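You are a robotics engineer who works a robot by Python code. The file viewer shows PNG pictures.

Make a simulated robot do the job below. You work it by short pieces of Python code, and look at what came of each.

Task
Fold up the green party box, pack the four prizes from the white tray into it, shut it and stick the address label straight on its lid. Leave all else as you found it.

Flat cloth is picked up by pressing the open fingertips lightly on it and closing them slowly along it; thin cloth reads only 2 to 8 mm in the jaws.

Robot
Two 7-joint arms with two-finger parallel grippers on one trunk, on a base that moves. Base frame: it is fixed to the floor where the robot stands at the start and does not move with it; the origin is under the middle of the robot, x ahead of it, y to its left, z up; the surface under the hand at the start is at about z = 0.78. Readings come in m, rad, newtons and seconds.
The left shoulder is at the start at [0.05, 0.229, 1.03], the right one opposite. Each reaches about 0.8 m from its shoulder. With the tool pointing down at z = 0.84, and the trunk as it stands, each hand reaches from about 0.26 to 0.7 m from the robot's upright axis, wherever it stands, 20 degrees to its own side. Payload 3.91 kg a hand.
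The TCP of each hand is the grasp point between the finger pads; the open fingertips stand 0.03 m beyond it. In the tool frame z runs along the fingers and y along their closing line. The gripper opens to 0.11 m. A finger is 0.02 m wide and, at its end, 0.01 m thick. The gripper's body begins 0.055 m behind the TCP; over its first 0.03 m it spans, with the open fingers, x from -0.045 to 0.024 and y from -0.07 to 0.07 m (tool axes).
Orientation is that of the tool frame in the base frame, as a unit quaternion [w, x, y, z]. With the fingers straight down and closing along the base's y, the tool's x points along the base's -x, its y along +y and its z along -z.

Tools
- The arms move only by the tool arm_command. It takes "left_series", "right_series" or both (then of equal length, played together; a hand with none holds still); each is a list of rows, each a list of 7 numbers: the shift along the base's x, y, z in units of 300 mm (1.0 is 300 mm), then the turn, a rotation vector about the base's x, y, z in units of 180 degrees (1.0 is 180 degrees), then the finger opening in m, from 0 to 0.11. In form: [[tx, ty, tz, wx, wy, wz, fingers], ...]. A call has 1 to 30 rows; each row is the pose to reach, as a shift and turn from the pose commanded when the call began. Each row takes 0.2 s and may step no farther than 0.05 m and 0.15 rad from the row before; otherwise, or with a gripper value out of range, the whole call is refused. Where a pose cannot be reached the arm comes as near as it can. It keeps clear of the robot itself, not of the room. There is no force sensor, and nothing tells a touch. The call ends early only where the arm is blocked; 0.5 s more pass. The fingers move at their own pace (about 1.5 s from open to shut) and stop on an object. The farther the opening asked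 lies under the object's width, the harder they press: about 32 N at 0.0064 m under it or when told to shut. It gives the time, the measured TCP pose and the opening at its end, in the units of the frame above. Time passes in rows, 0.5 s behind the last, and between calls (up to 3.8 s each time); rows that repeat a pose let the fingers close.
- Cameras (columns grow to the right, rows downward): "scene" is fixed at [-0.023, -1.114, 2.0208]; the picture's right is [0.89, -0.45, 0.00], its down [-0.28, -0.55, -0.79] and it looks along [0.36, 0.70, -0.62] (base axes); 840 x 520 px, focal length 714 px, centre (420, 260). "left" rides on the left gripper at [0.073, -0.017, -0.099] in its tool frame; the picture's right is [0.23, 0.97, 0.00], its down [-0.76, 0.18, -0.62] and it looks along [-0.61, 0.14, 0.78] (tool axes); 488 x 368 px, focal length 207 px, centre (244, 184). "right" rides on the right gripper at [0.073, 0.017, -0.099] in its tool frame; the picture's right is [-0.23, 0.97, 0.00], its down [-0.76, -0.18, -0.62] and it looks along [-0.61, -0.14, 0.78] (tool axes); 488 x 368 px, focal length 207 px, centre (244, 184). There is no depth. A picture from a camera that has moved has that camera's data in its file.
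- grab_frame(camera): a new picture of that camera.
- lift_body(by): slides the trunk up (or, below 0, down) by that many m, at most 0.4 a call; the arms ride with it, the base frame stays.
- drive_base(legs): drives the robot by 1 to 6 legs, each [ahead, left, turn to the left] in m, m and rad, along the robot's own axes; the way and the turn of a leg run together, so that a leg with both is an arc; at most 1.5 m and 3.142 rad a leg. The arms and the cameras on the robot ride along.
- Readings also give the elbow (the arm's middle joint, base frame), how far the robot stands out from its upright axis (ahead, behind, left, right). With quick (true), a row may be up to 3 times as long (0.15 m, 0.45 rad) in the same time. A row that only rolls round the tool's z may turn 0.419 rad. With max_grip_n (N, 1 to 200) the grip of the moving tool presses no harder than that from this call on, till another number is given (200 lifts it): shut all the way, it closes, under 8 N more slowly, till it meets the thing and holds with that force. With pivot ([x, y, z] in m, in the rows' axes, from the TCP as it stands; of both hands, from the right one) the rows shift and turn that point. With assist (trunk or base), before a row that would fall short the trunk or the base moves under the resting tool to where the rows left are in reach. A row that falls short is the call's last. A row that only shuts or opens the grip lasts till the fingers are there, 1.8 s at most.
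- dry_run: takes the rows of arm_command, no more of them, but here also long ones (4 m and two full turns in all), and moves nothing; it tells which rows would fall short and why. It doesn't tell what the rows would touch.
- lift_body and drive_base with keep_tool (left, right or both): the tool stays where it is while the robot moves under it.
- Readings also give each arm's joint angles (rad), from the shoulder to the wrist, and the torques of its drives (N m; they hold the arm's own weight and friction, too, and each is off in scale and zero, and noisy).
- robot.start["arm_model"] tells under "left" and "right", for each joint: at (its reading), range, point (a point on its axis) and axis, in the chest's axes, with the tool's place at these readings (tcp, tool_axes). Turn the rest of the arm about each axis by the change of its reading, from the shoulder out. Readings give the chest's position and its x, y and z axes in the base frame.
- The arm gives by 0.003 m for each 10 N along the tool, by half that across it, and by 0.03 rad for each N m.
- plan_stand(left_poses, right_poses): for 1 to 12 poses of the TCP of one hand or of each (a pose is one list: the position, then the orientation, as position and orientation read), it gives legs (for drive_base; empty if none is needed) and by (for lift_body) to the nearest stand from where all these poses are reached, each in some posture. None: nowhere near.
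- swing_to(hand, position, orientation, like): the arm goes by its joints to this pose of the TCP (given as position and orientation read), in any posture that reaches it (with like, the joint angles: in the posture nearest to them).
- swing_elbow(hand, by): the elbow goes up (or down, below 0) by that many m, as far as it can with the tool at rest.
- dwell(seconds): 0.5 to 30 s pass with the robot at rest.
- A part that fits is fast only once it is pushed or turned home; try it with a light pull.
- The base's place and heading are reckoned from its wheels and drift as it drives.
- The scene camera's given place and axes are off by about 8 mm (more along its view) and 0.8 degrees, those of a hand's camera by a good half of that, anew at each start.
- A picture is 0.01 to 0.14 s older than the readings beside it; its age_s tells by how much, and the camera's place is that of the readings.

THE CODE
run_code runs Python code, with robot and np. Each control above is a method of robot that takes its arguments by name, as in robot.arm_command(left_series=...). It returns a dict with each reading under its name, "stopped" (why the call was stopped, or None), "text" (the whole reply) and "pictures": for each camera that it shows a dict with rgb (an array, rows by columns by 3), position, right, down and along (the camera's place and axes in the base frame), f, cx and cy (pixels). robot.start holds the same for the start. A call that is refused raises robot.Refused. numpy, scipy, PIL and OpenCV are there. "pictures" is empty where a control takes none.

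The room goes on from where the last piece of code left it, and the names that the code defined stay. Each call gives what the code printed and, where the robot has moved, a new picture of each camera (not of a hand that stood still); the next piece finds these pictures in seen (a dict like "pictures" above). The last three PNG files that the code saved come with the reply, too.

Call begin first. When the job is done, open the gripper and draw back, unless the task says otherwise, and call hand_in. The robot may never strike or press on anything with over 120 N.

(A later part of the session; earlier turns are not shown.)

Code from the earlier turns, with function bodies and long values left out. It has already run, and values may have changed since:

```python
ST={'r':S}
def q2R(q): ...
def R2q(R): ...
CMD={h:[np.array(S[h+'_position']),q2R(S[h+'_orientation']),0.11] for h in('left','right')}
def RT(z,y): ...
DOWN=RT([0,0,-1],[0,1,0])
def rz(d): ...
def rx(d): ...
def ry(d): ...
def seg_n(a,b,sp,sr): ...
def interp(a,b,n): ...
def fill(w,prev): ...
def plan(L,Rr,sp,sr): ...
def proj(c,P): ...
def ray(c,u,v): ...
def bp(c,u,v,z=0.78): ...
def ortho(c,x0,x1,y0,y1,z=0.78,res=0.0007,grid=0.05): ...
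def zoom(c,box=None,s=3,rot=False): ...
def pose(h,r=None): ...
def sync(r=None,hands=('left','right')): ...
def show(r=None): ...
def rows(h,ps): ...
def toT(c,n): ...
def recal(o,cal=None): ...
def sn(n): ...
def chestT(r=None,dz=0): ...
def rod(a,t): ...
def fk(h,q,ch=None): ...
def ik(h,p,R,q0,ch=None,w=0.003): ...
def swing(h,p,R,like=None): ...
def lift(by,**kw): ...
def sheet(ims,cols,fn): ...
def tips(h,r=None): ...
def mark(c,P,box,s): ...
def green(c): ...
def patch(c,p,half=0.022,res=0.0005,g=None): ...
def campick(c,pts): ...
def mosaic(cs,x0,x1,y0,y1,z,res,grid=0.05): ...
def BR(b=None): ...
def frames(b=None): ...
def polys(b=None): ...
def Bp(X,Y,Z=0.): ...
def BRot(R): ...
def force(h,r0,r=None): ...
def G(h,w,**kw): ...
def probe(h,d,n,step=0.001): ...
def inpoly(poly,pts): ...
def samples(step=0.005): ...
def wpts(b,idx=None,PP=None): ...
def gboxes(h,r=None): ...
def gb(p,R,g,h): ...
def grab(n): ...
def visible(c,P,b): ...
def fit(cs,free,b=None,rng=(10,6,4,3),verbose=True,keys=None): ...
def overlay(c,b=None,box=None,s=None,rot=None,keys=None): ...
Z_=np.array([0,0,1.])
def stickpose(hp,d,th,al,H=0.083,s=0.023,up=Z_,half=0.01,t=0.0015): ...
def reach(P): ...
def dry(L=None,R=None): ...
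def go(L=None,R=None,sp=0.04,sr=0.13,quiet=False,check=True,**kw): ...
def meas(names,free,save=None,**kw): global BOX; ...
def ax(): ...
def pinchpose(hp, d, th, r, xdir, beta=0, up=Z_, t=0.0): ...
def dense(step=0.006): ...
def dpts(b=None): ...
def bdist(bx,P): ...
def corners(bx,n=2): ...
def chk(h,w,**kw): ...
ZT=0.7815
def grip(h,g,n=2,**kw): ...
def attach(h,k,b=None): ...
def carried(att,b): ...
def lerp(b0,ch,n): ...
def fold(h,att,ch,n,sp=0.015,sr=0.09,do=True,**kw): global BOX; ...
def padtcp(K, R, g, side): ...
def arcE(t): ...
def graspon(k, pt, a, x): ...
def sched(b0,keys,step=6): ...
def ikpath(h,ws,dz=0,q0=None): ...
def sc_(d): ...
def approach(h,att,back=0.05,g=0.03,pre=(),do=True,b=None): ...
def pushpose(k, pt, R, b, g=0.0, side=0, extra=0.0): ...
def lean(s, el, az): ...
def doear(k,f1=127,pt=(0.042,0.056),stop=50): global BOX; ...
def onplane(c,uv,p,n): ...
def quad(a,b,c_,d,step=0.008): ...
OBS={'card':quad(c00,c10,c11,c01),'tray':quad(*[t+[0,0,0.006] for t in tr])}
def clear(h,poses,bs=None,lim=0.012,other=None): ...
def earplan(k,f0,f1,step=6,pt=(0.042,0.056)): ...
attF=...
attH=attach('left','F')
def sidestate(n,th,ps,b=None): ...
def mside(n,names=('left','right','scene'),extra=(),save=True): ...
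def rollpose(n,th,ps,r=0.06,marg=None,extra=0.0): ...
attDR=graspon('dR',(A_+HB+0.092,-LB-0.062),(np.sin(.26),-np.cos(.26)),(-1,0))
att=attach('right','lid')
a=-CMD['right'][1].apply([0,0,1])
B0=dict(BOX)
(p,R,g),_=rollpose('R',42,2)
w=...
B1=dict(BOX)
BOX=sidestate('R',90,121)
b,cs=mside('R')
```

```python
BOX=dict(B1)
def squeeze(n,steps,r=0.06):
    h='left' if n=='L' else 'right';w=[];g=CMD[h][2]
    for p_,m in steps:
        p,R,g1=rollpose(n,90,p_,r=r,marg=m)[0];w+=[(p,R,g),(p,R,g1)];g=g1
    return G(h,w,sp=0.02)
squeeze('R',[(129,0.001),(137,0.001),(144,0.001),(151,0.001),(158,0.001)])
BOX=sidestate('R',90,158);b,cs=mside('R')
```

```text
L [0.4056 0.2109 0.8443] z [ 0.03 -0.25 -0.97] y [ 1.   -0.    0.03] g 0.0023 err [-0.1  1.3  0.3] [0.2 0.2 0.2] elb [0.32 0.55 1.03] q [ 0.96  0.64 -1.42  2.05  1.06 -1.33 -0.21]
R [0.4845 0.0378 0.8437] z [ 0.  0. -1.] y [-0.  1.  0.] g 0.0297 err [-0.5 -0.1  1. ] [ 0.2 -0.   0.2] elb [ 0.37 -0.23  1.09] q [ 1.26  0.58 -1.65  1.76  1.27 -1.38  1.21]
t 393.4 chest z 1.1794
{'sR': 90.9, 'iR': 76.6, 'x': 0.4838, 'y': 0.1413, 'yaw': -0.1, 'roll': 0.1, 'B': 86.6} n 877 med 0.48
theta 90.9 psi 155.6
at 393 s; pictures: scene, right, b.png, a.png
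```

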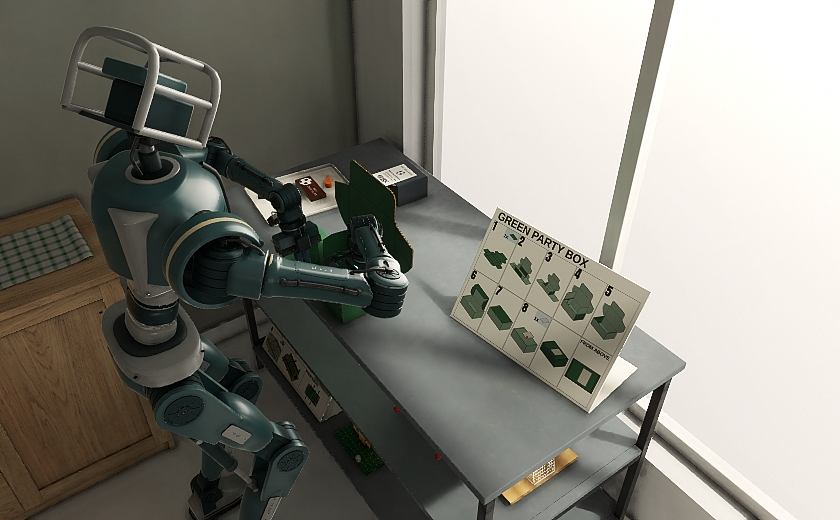

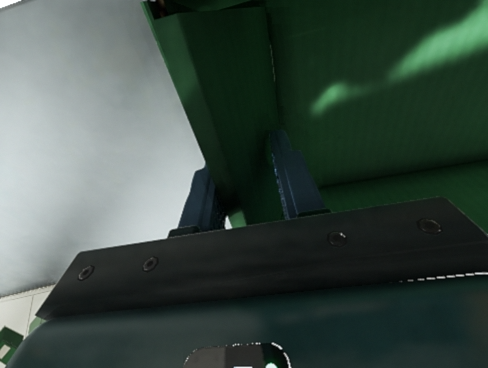

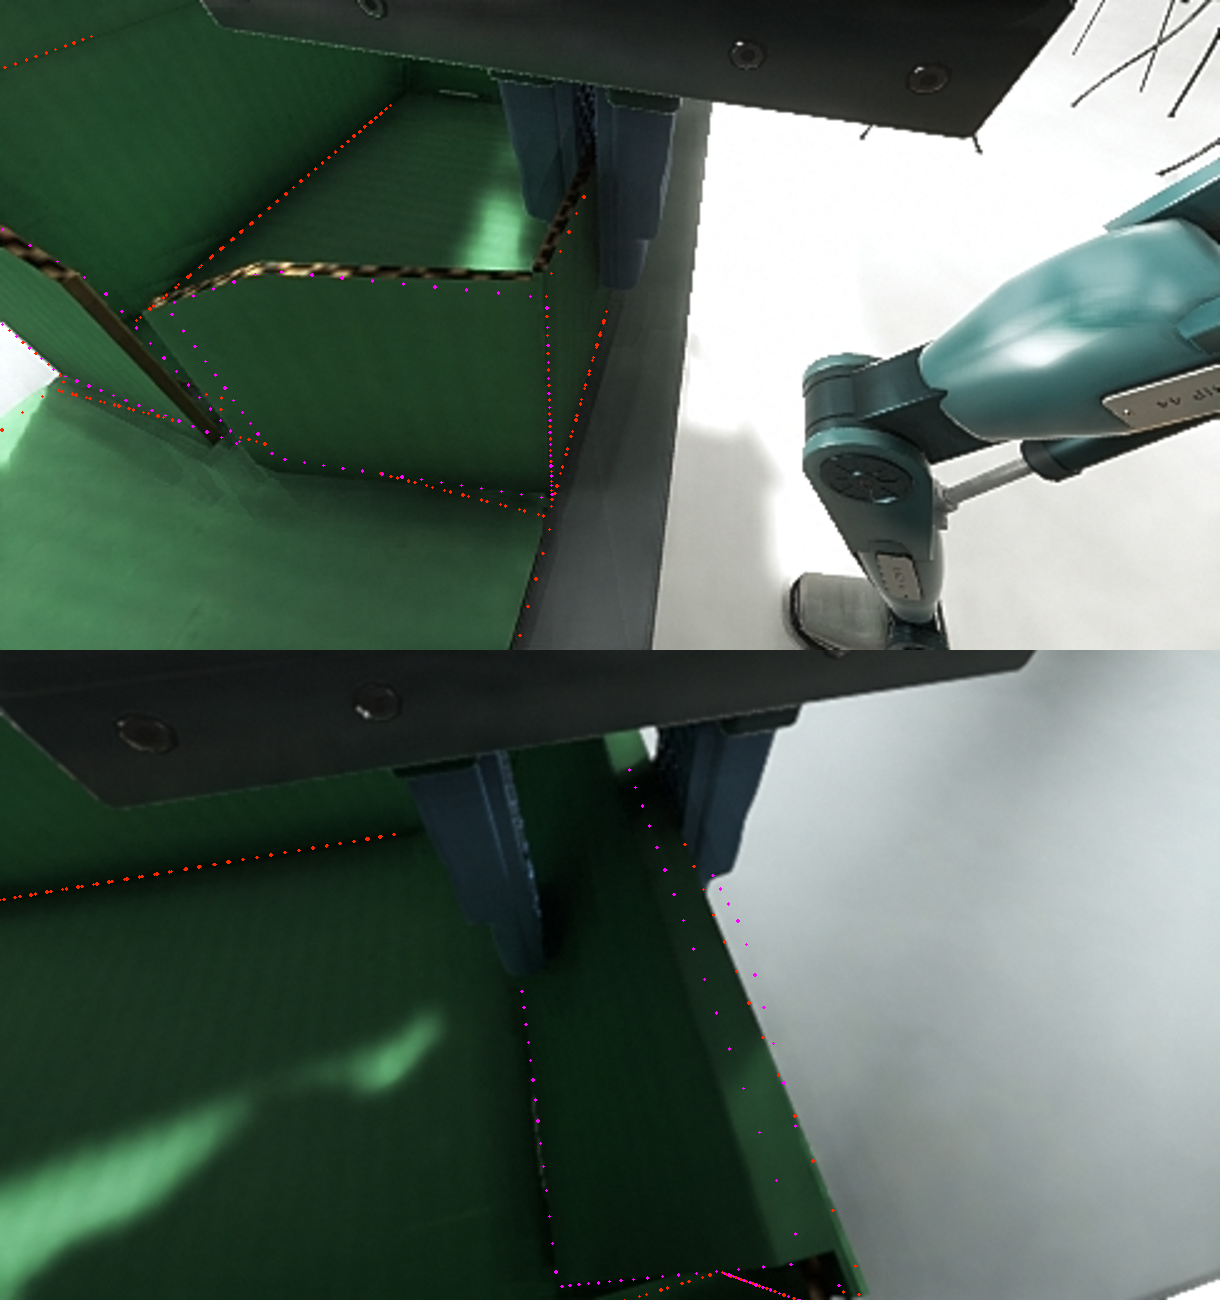

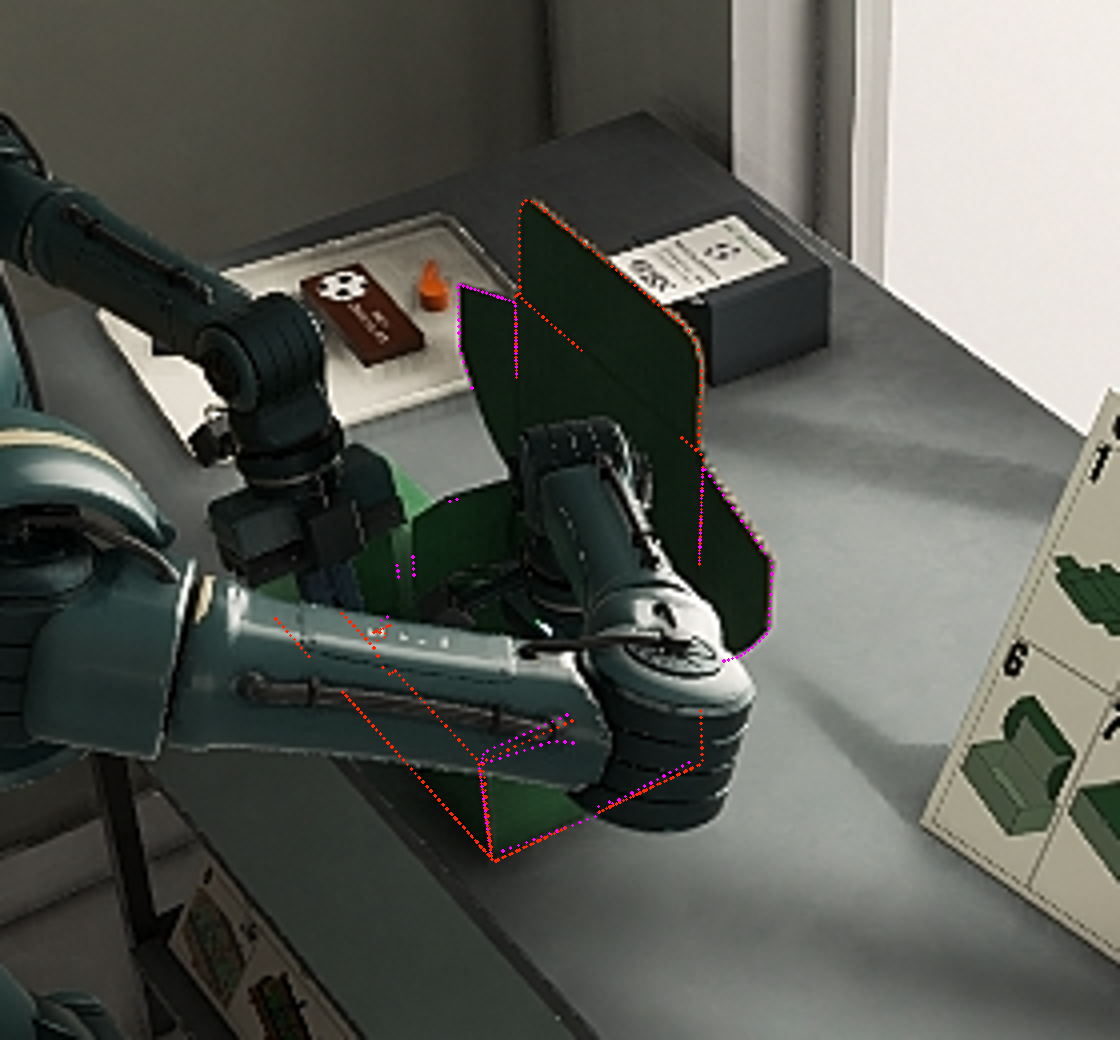

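```python
BOX={**B1,'y':0.1422}
def bright(c,g=0.6):
    o=dict(c);o['rgb']=(255*(c['rgb']/255.)**g).astype(np.uint8);return o
import io,contextlib
def silent(f,*a,**k):
    with contextlib.redirect_stdout(io.StringIO()): return f(*a,**k)
ims=[]
for p_ in (163,167,171,175,179):
    r=silent(squeeze,'R',[(p_,0.0005)])
    print(p_,round(CMD['right'][2],4),r['right_grip_width'],np.round((pose('right')[0]-CMD['right'][0])*1000,1),np.round((pose('left')[0]-CMD['left'][0])*1000,1))
    ims.append(zoom(bright(grab('right')),(130,0,360,230),2.2,True))
ims.append(zoom(bright(grab('left')),(265,185,380,300),4.4,True))
sheet(ims,3,'a.png')
```

```text
163 0.026 0.0256 [-0.1  1.8  1.5] [-0.1  1.4  0.3]
167 0.0222 0.0248 [-1.1  1.6  4.2] [-0.5  3.4  0.3]
171 0.0182 0.0222 [0.3 3.4 4.7] [-0.6  3.4  0.3]
175 0.0142 0.0211 [0.5 5.8 7.1] [-0.6  3.4  0.3]
179 0.01 0.0209 [0.4 7.7 7.9] [-0.6  3.4  0.3]
at 397 s; pictures: scene, right, a.png
```

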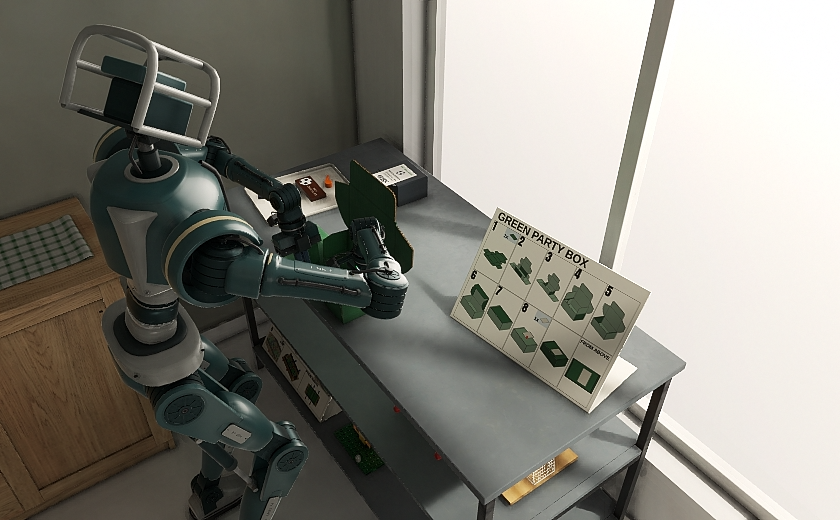

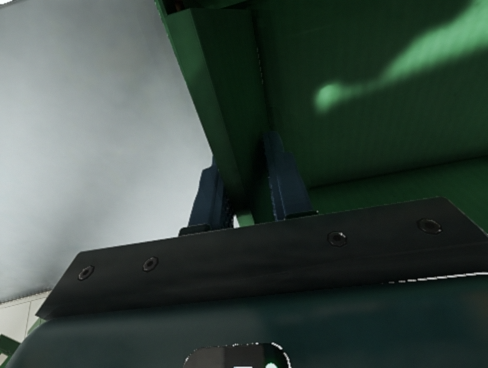

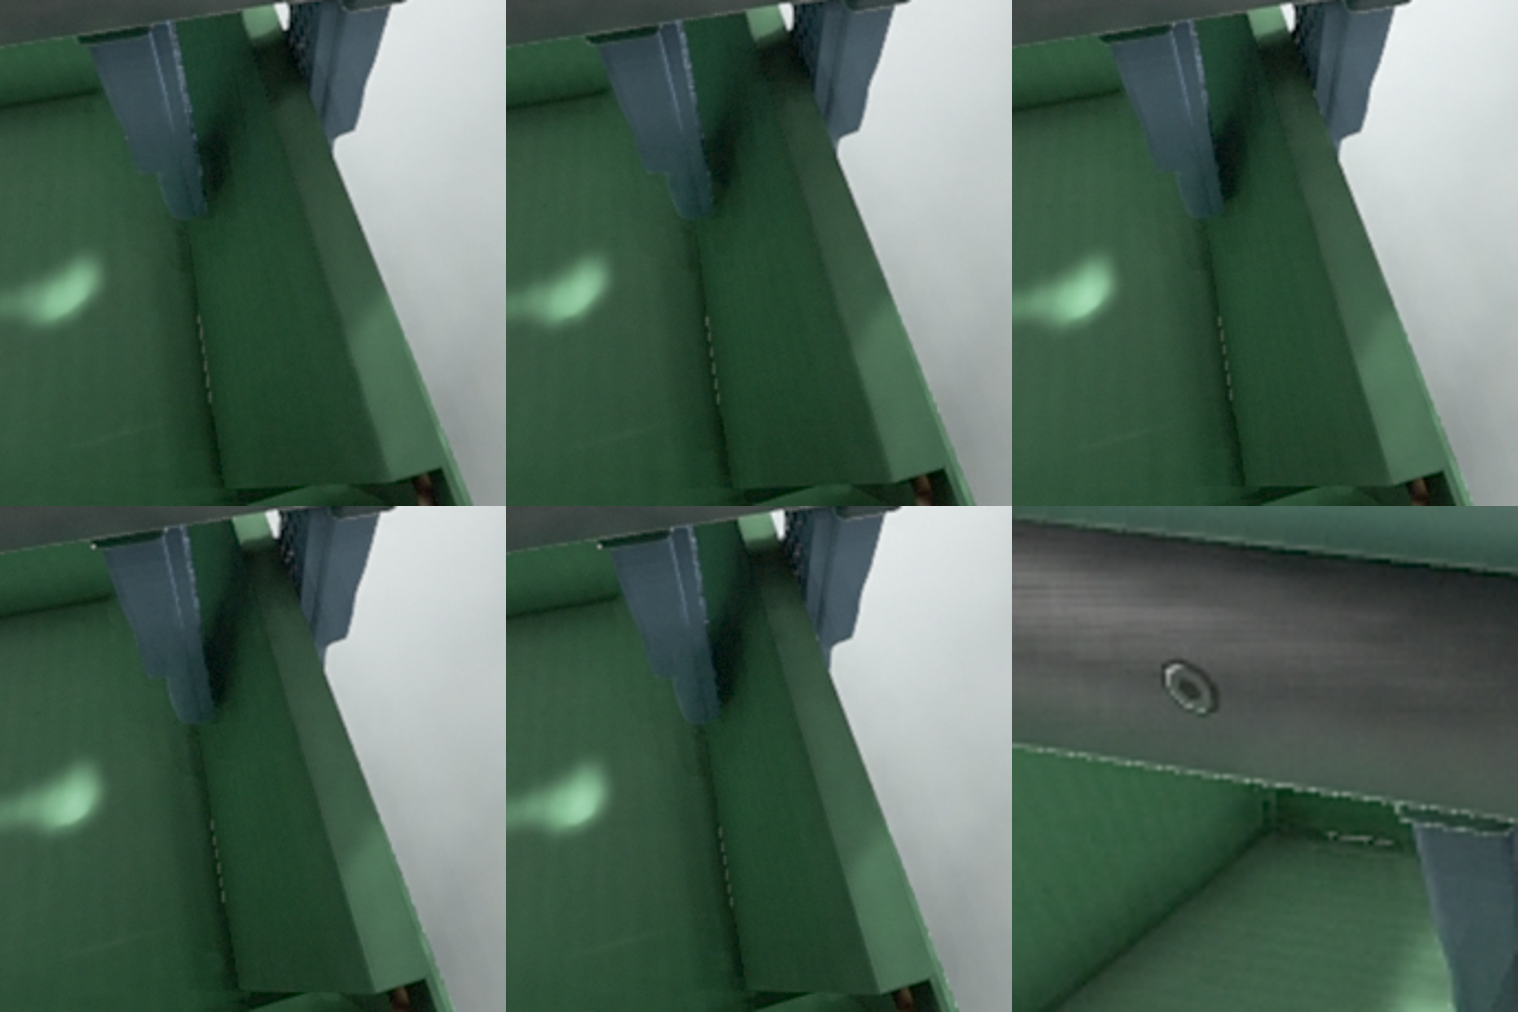

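```python
def stat(h):
    o='left' if h=='right' else 'right';r=ST['r']
    print(round(CMD[h][2],4),r[h+'_grip_width'],'pos',np.round(rz(-BOX['yaw']).apply(pose(h)[0]-Bp(0,0,0)),4),'err',np.round((pose(h)[0]-CMD[h][0])*1000,1),'other',np.round((pose(o)[0]-CMD[o][0])*1000,1))
stat('right');ims=[]
pm=pose('right')[0]
for dz in (-0.003,0.0,0.002,0.004):
    g=ST['r']['right_grip_width']
    p=Bp(0,-(0.1195-g/2),0);p[2]=pm[2]+dz
    go(R=[(p,None,0.004)],quiet=True);ST['r']=robot.dwell(seconds=0.5);stat('right')
    ims.append(zoom(bright(grab('right')),(130,0,360,230),2.2,True))
ims.append(zoom(bright(grab('left')),(265,135,380,250),4.4,True))
ims.append(zoom(bright(grab('scene')),(310,260,400,350),5.6))
sheet(ims,3,'a.png')
```

```text
0.01 0.0209 pos [ 0.0004 -0.1073  0.0616] err [0.4 7.7 7.9] other [-0.6  3.4  0.3]
0.004 0.0208 pos [ 0.0005 -0.1072  0.0616] err [0.5 1.9 3. ] other [-0.5  3.4  0.3]
0.004 0.0207 pos [ 0.0005 -0.1081  0.0619] err [0.5 1.  0.3] other [-0.5  3.7  0.5]
0.004 0.0196 pos [ 0.0003 -0.1085  0.0641] err [0.3 0.7 0.5] other [-0.   3.1  0.3]
0.004 0.0191 pos [ 0.0002 -0.1088  0.0643] err [ 0.2  0.9 -1.3] other [0.  2.9 0.5]
at 401 s; pictures: scene, right, a.png
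```

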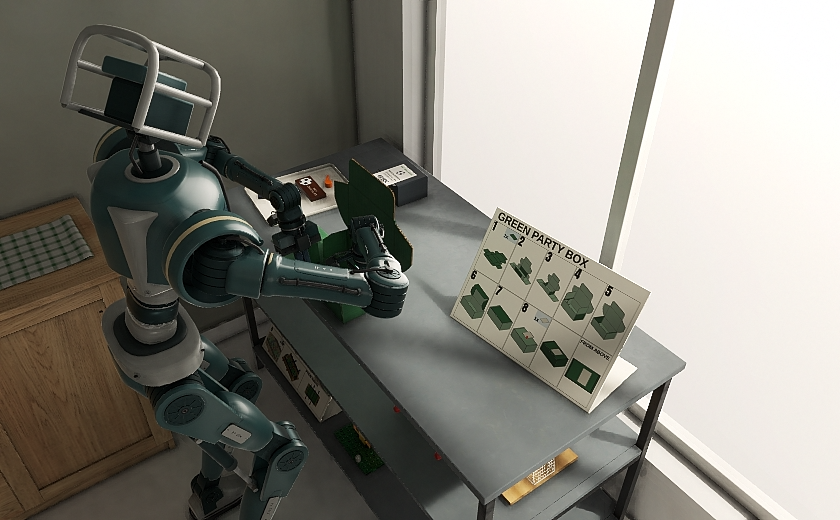

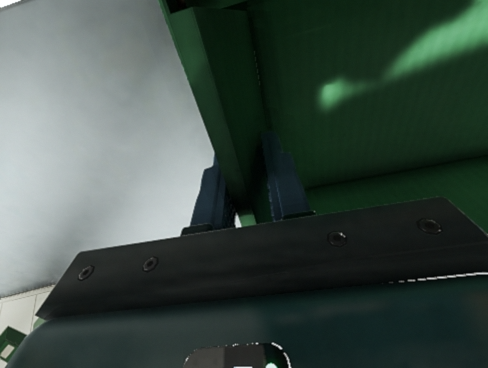

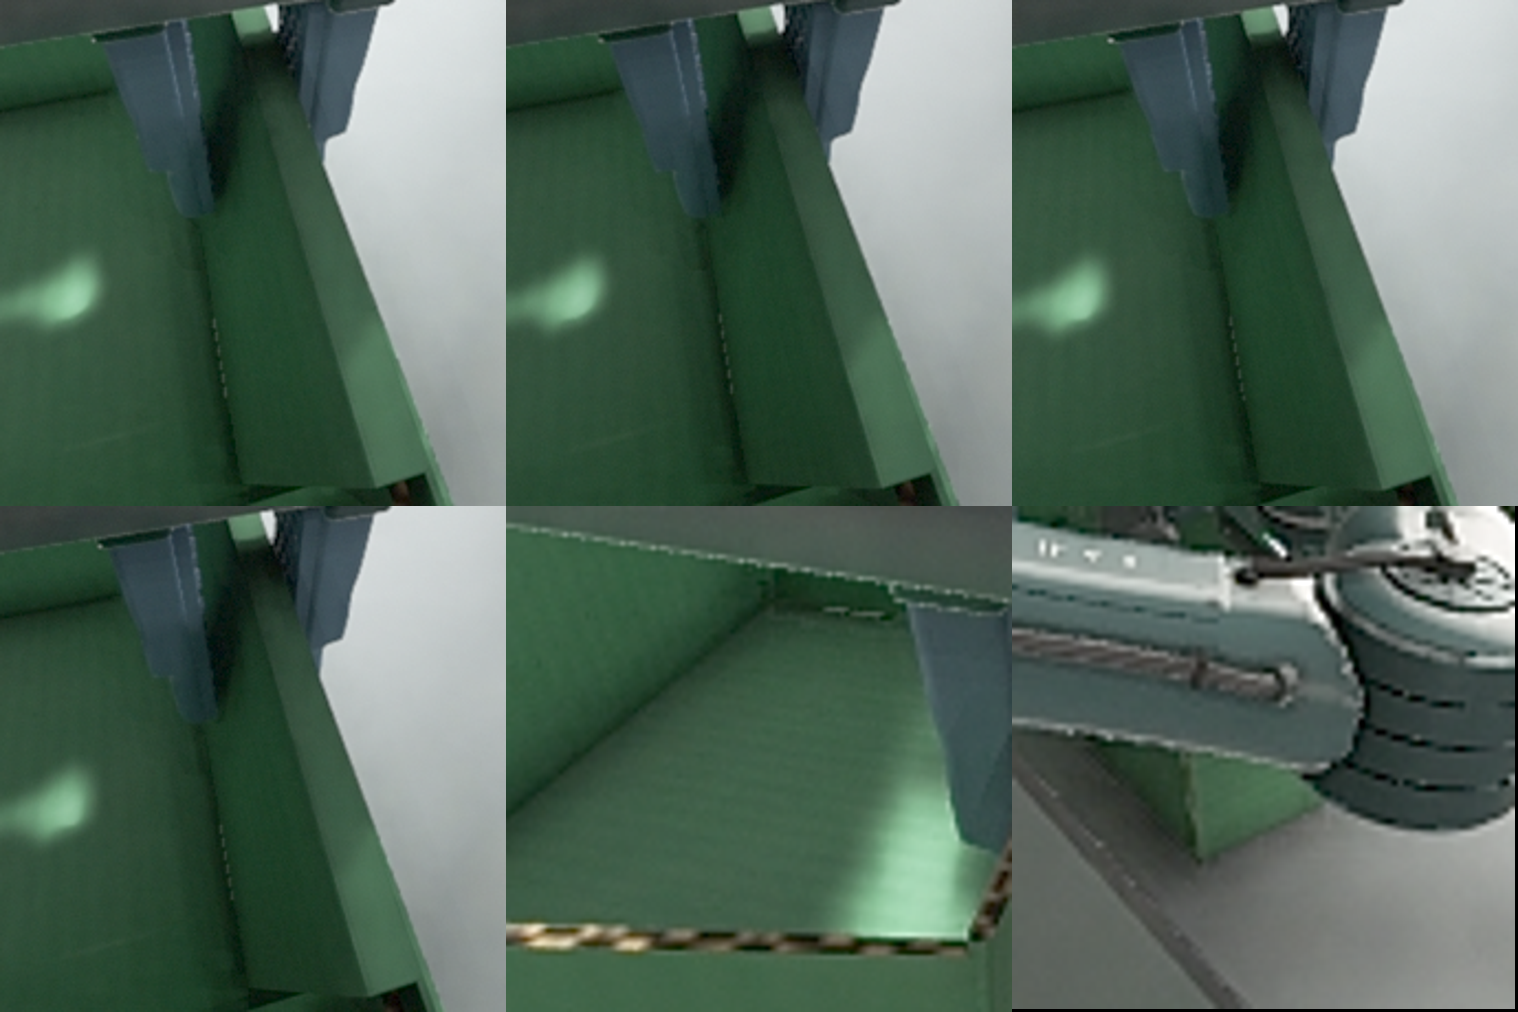

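```python
def sq(h,g,Z,gc=None,X=0.0,do=0.1195):
    s=1 if h=='left' else -1
    return (Bp(X,s*(do-g/2),Z),None,g if gc is None else gc)
go(R=[sq('right',0.026,0.064),sq('right',0.031,0.064,do=0.1205),sq('right',0.031,0.040,do=0.1205)],sp=0.006,quiet=True);stat('right')
ims=[zoom(bright(grab('right')),(130,0,360,230),2.2,True)]
for gc in (0.024,0.019,0.014,0.009,0.004):
    g=max(gc,ST['r']['right_grip_width']-0.004)
    go(R=[sq('right',g,0.040,gc)],quiet=True);ST['r']=robot.dwell(seconds=0.5);stat('right')
    ims.append(zoom(bright(grab('right')),(130,0,360,230),2.2,True))
sheet(ims,3,'a.png')
```

```text
0.031 0.0312 pos [ 0.0002 -0.1037  0.041 ] err [0.2 1.3 1. ] other [ 1.7  1.  -0.2]
0.024 0.0255 pos [ 0.0017 -0.1056  0.0417] err [1.7 0.3 1.7] other [ 1.6  1.2 -0.2]
0.019 0.0213 pos [ 0.0005 -0.1084  0.0412] err [0.5 0.4 1.2] other [ 1.6  1.5 -0.2]
0.014 0.0163 pos [ 0.0005 -0.1109  0.0405] err [ 0.5 -0.1  0.5] other [0.2 3.6 0.6]
0.009 0.0091 pos [-0.0004 -0.1141  0.0409] err [-0.4 -0.8  0.9] other [0.2 3.7 0.6]
0.004 0.0088 pos [-0.0009 -0.1148  0.0398] err [-0.9  2.2 -0.2] other [-1.2  1.3 -0.2]
at 409 s; pictures: scene, right, a.png
```

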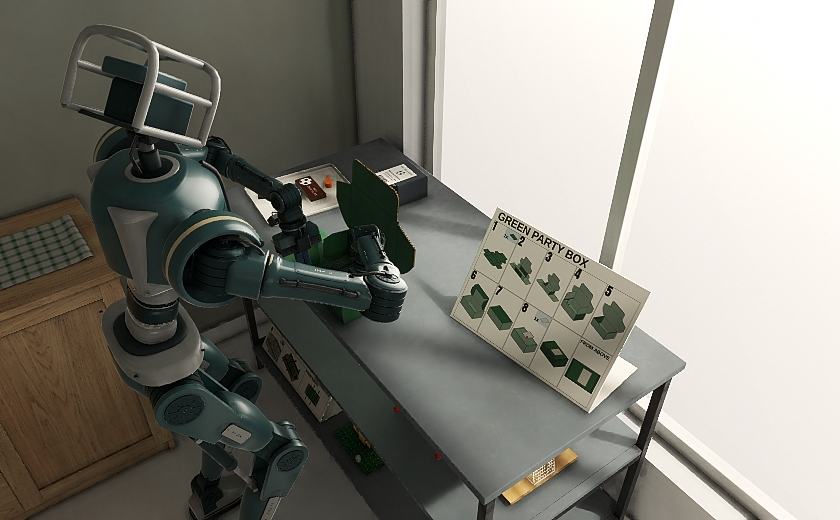

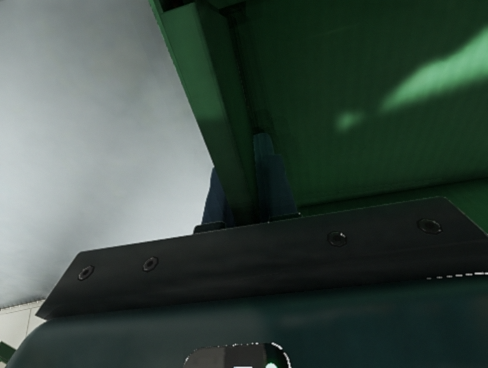

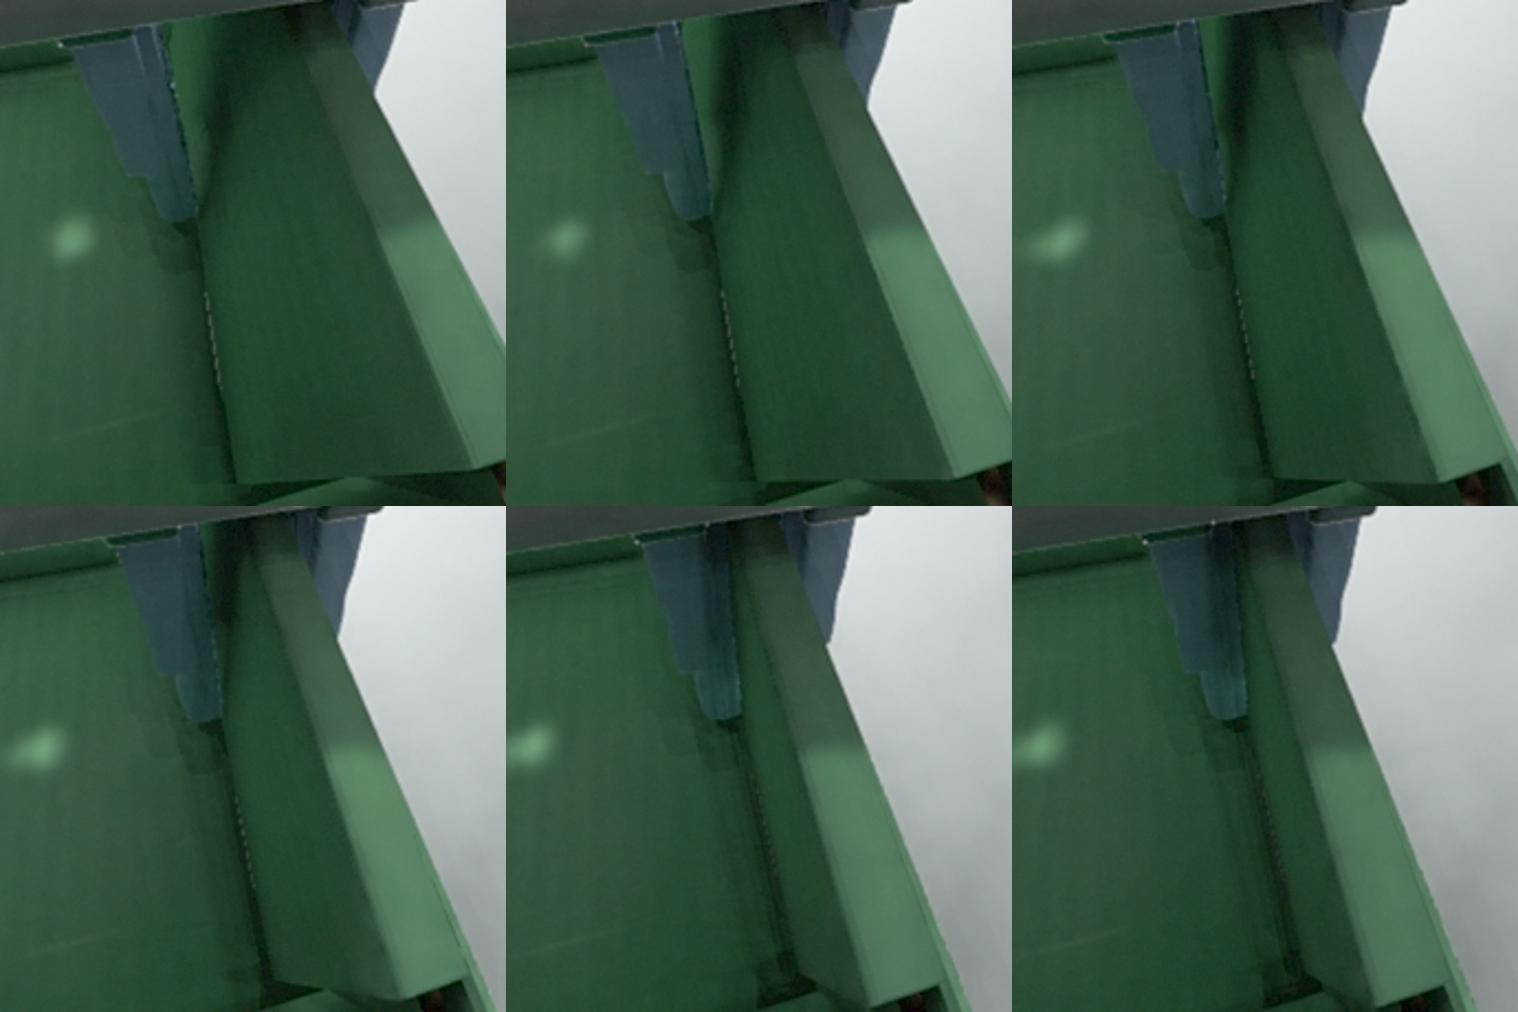

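```python
go(R=[sq('right',0.009,0.040,0.005),sq('right',0.009,0.036,0.005),sq('right',0.009,0.040,0.005)],sp=0.002,quiet=True);stat('right')
grip('right',0.013);stat('right');grip('right',0.02);grip('right',0.05)
ST['r']=robot.dwell(seconds=1)
c1=grab('right')
go(R=[(CMD['right'][0]+Z_*0.10,),(Bp(-0.01,-0.10,0.17),BRot(rx(-15)*DOWN),0.11)],sp=0.02,quiet=True)
BOX=sidestate('R',90,180);BOX.update(eFR=90,eBR=90,B=87)
cs=[grab(k) for k in('left','right','scene')];b=fit(cs,['x','y','yaw','B','sR'])
sheet([zoom(bright(c1),(0,0,488,260),2.5,True),overlay(bright(cs[1]),b)],1,'b.png');overlay(bright(cs[2]),b).save('a.png')
```

```text
0.005 0.0091 pos [-0.0006 -0.1147  0.0398] err [-0.6  0.3 -0.2] other [-1.2  1.3 -0.2]
right grip 0.0131
0.013 0.0131 pos [ 0.0017 -0.1137  0.0408] err [1.7 1.3 0.8] other [-1.1  1.3 -0.2]
right grip 0.0201
right grip 0.0502
{'x': 0.4848, 'y': 0.1413, 'yaw': 0.8, 'B': 85.7, 'sR': 92.3} n 1097 med 0.5
at 416 s; pictures: scene, right, b.png, a.png
```

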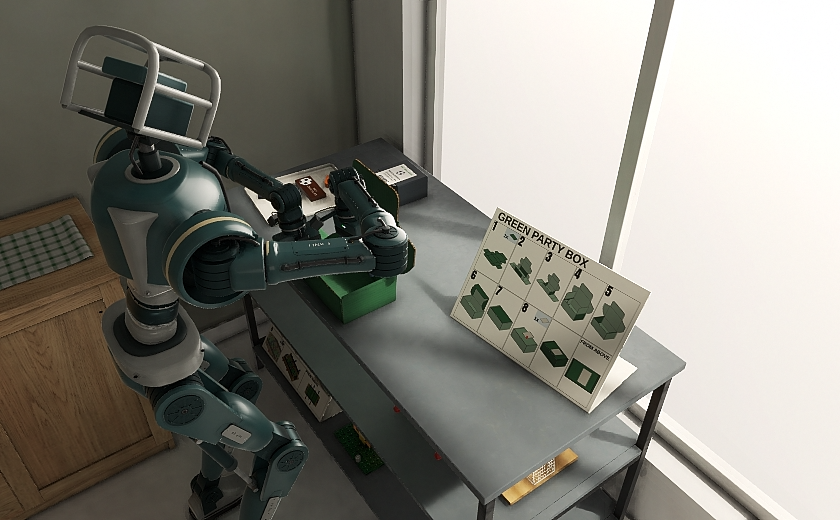

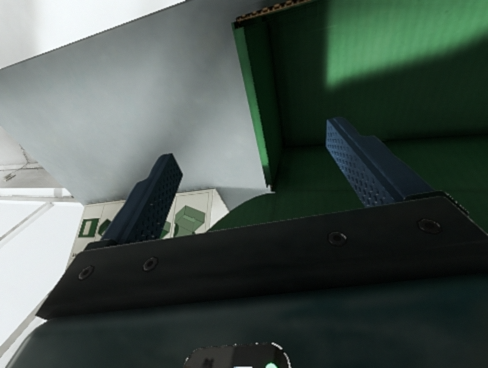

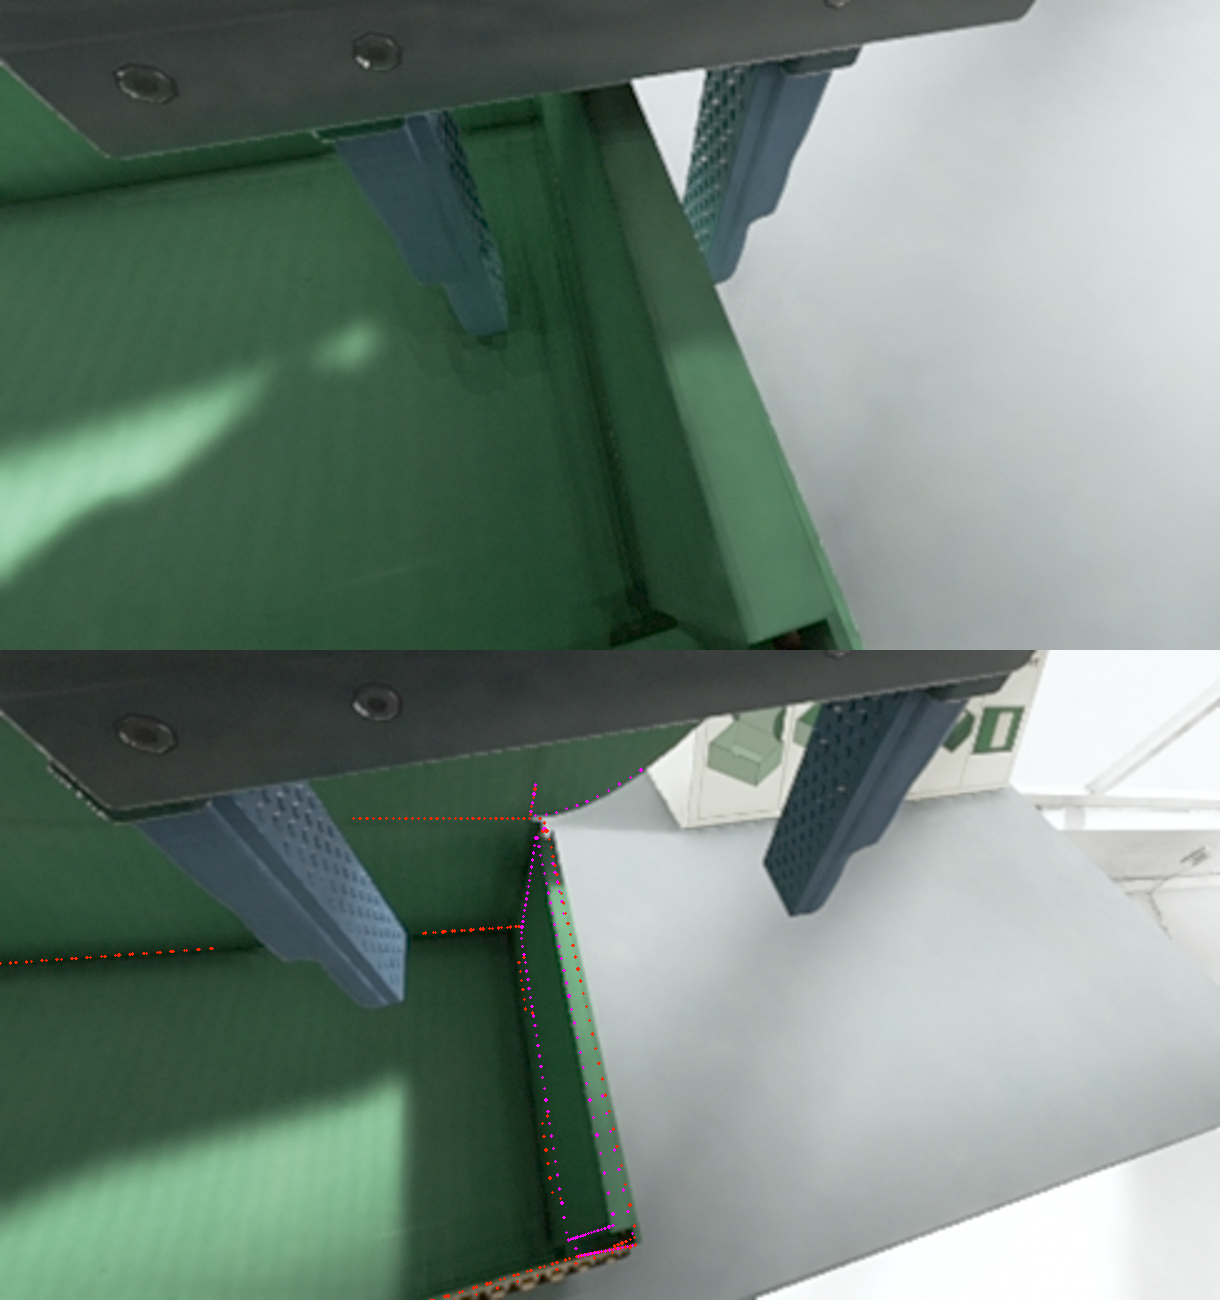

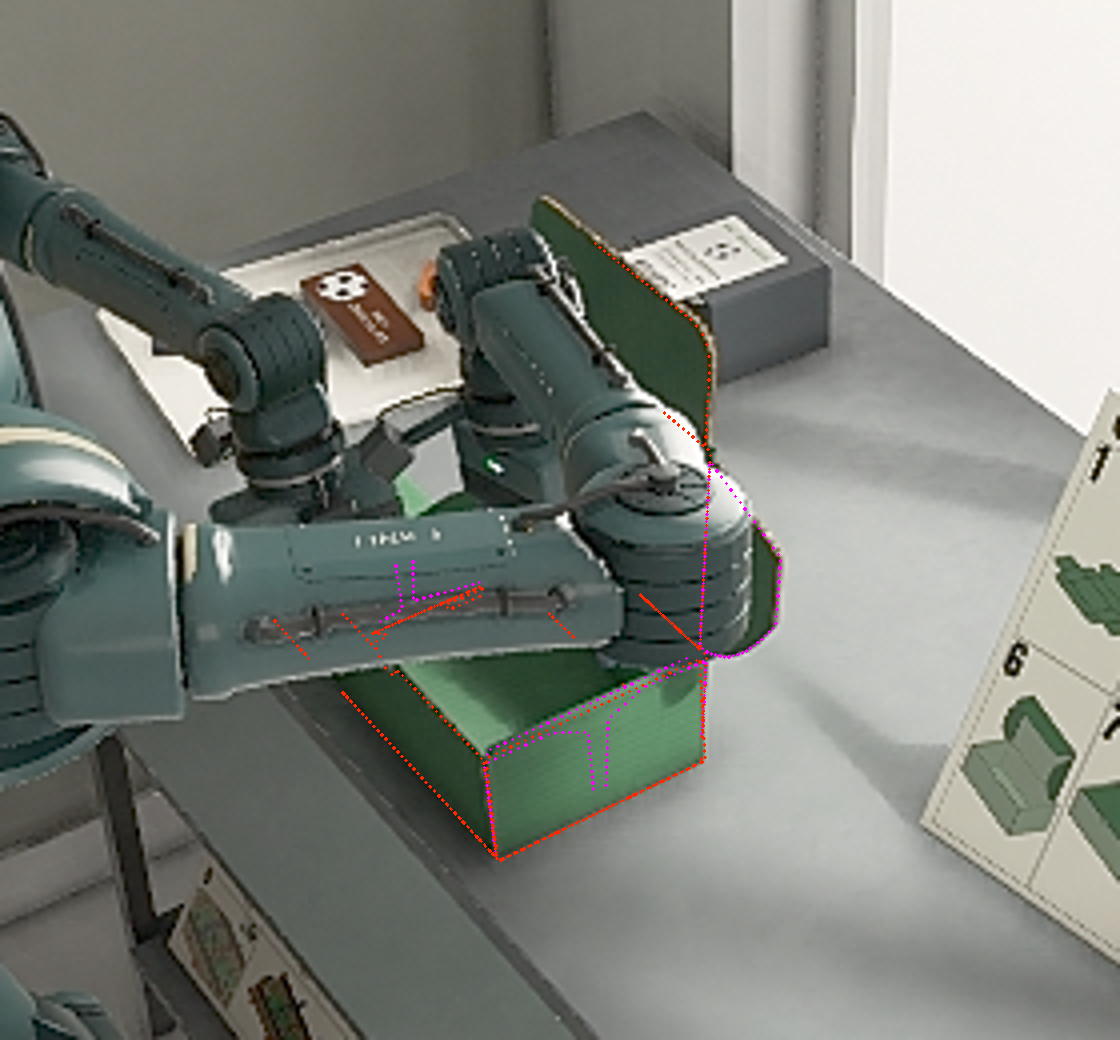

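```python
print(BOX)
show()
```

```text
{'x': 0.485, 'y': 0.1422, 'yaw': 0.0, 'z': 0.7815, 'pitch': 0.0, 'roll': 0.0, 'F': 88.00908781734361, 'B': 87, 'lid': 0.07538028846726869, 'tuck': 0.0, 'eFL': 83.92693030411691, 'eBL': 84.11554160885798, 'dL': 0, 'sL': 1, 'tL': 0.0, 'iL': 0, 'eFR': 90, 'eBR': 90, 'dR': 0.0, 'sR': 90, 'tR': 90.0, 'iR': 90.0}
L [0.4046 0.2108 0.8438] z [ 0.03 -0.26 -0.97] y [ 1.   -0.    0.03] g 0.0023 err [-1.1  1.3 -0.2] [0.1 0.1 0. ] elb [0.32 0.55 1.03] q [ 0.96  0.64 -1.43  2.05  1.06 -1.33 -0.21]
R [0.4734 0.0428 0.9522] z [ 0.   -0.26 -0.96] y [ 0.    0.96 -0.26] g 0.1064 err [-1.6  0.6  0.7] [-0.2 -0.2  0. ] elb [ 0.39 -0.2   1.16] q [ 1.51  0.46 -1.64  1.82  1.44 -1.75  1.36]
t 415.7 chest z 1.1808
at 416 s; pictures: none, as the robot has not moved
```

```python
print(OBS.keys(), attF, attH)
cs=[grab(n) for n in ('left','right','scene')]
overlay(cs[2]).save('a.png'); sheet([overlay(c) for c in cs[:2]],1,'b.png')
```

```text
dict_keys(['card', 'tray']) {'right': ('F', array([-0.1408, -0.066 ,  0.    ]), Rotation.from_matrix(array([[ 0.25708055,  0.        ,  0.96638998],
                            [-0.96638998,  0.        ,  0.25708055],
                            [ 0.        , -1.        , -0.        ]]))), 'left': ('F', array([-0.1408,  0.066 ,  0.    ]), Rotation.from_matrix(array([[ 0.25708055,  0.        ,  0.96638998],
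                            [ 0.96638998,  0.        , -0.25708055],
                            [ 0.        ,  1.        , -0.        ]])))} ('F', array([-0.1408,  0.066 ,  0.    ]), Rotation.from_matrix(array([[ 0.25708055,  0.        ,  0.96638998],
                            [ 0.96638998,  0.        , -0.25708055],
                            [-0.        ,  1.        , -0.        ]])))
at 416 s; pictures: a.png, b.png
```

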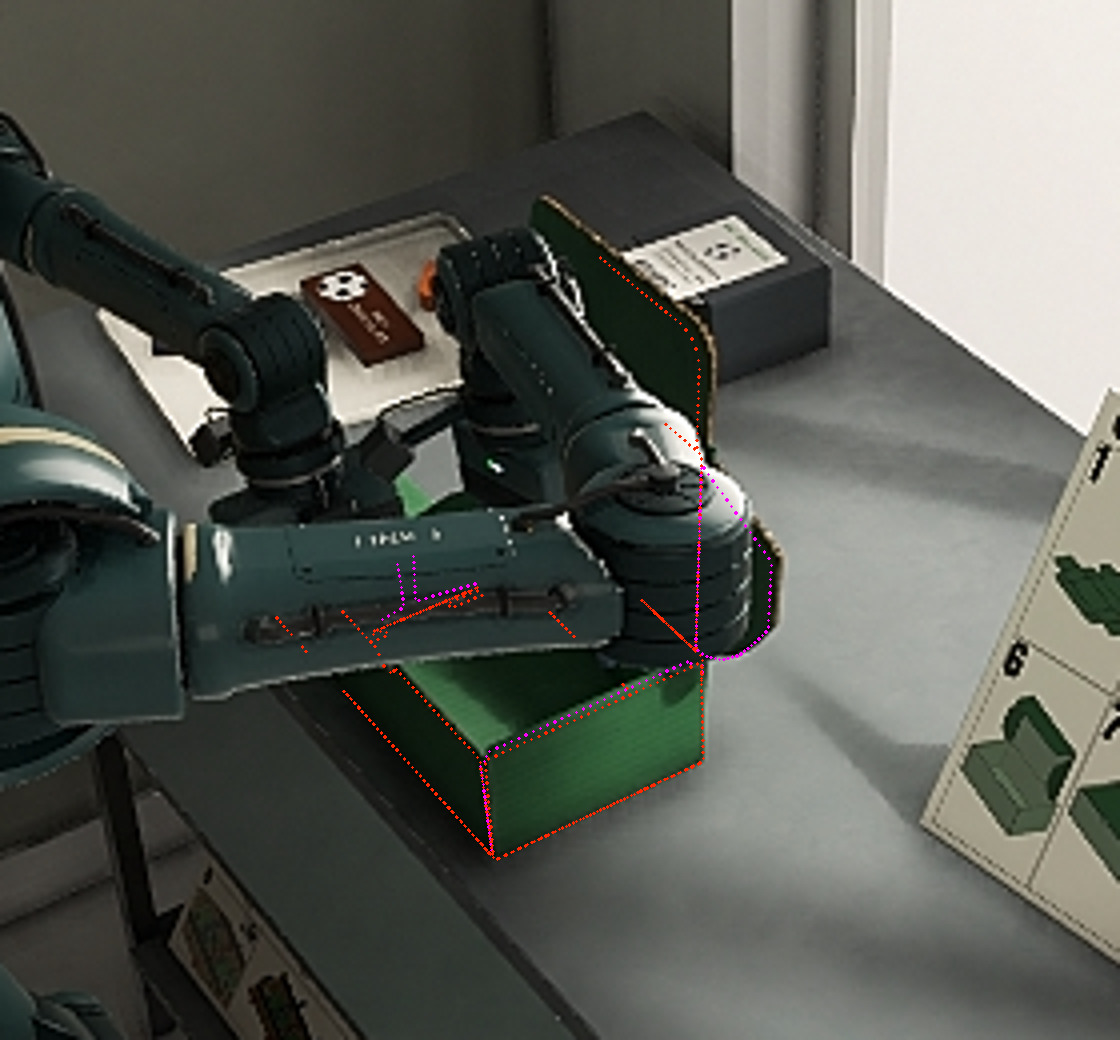

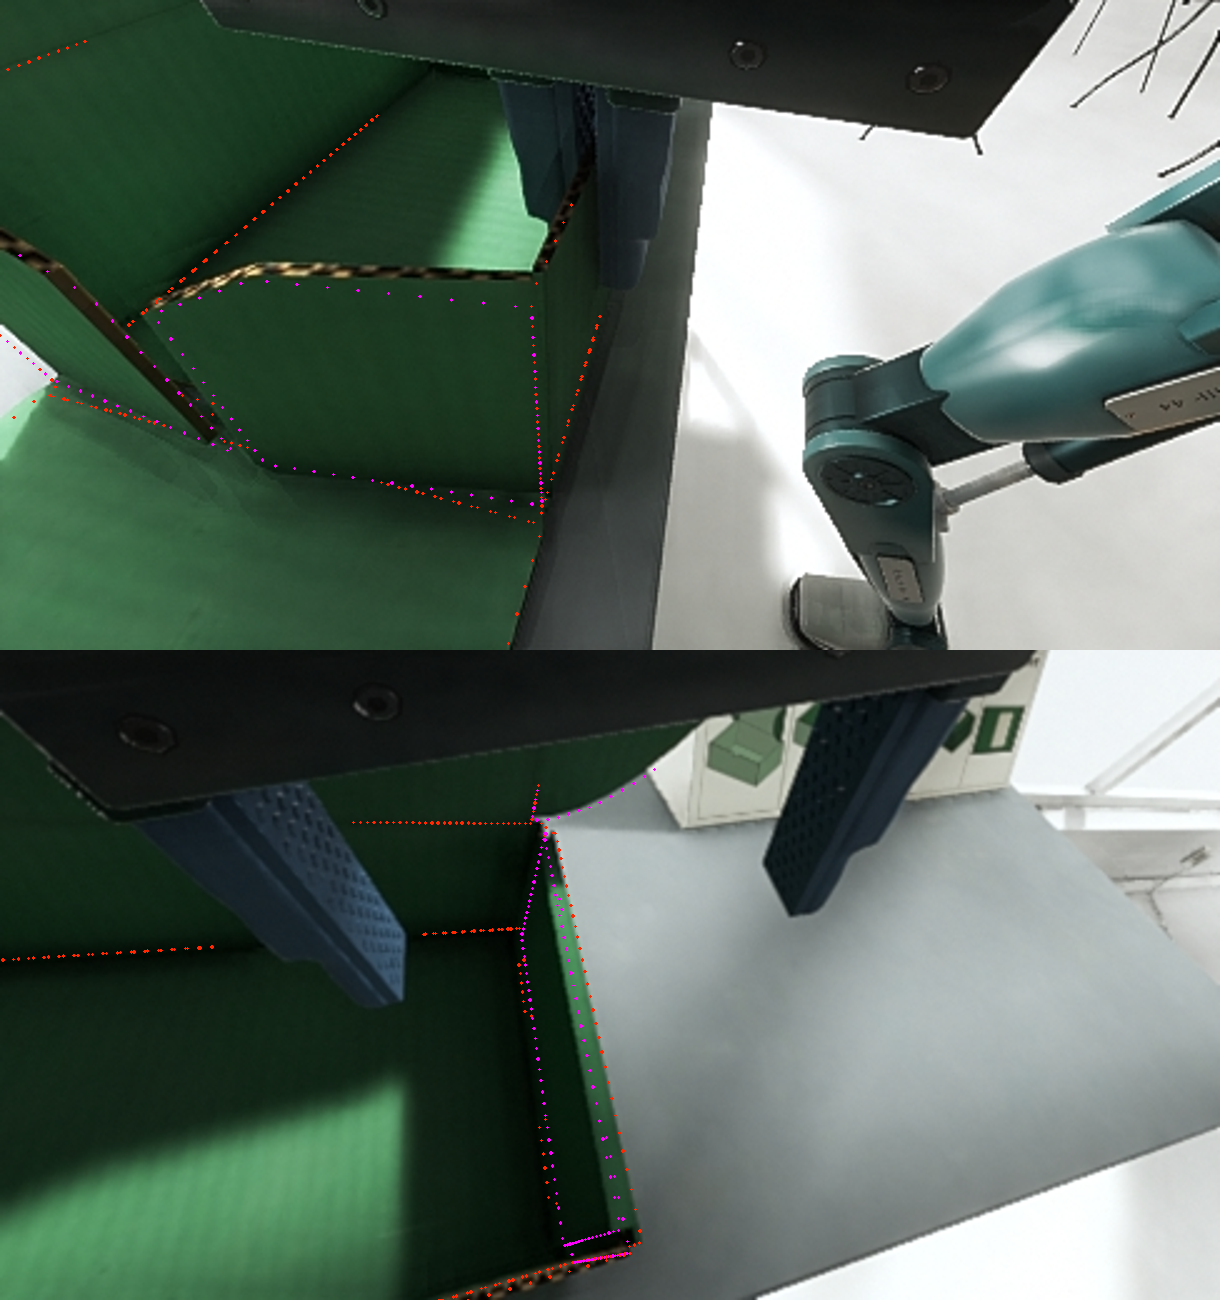

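```python
B0=dict(BOX)
for dy in (0,-0.03):
    BOX={**B0,'y':B0['y']+dy}
    p,R,g=rollpose('L',8,8)[0]
    print(dy,np.round(p,4),g)
    ps=[(p+ax()[1]*d,R,0.0) for d in (0.04,0.03,0.02,0.01,0)]
    clear('left',ps,{**BOX,'roll':7.5,'z':ZT+0.118*np.sin(np.radians(7.5))},other=(*carried(attF['right'],BOX),0.0))
BOX=B0
```

```text
0 [0.485  0.4405 0.8136] 0.0
clear: tip+/table 4mm@0, fin-/iL 9mm@4, tip-/table 11mm@0 of 5
   near tray -4mm@0 tip+
-0.03 [0.485  0.4105 0.8136] 0.0
clear: tip+/table 4mm@0, fin-/iL 9mm@4, tip-/table 11mm@0 of 5
   near tray 0mm@0 rail
at 416 s; pictures: none, as the robot has not moved
```

```python
w=[(CMD['right'][0]+[-0.02,-0.13,0.0],None,0.035)]
if not chk('right',w): G('right',w,quiet=True)
print(fold('left',attH,dict(y=0.062,z=ZT),8,do=False))
fold('left',attH,dict(z=ZT+0.0005),1,quiet=True)
fold('left',attH,dict(y=0.062),8,sp=0.01,quiet=True)
fold('left',attH,dict(z=ZT-0.0005),1)
BOX['z']=ZT
cs=[grab(n) for n in ('left','right','scene')]
b=fit(cs,['x','y','yaw','B','sL','eFL','eBL'])
overlay(cs[2],b).save('a.png'); sheet([overlay(c,b) for c in cs[:2]],1,'b.png')
```

```text
clear: free of 14
ok
clear: tip-/F -0mm@0, fin-/F -0mm@0, fin+/F -0mm@0, tip+/F 0mm@0 of 8
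ok
None
L [0.407  0.1306 0.8446] z [ 0.03 -0.26 -0.97] y [ 1.   -0.    0.03] g 0.0023 err [ 1.   2.6 -0.4] [-0.1  0.1 -0.2] elb [0.35 0.48 1.01] q [ 0.97  0.38 -1.44  1.9   1.   -1.38 -0.11]
R [ 0.4545 -0.0869  0.9513] z [ 0.   -0.25 -0.97] y [-0.    0.97 -0.25] g 0.0357 err [-0.5  0.9 -0.2] [0.3 0.1 0.2] elb [ 0.32 -0.3   1.17] q [ 1.5   0.89 -1.64  2.05  1.37 -1.72  1.16]
t 422.3 chest z 1.1808
{'x': 0.4853, 'y': 0.0596, 'yaw': -0.0, 'B': 85.5, 'sL': -2.6, 'eFL': 81.1, 'eBL': 83.6} n 1053 med 0.49
at 422 s; pictures: scene, right, left, a.png, b.png
```

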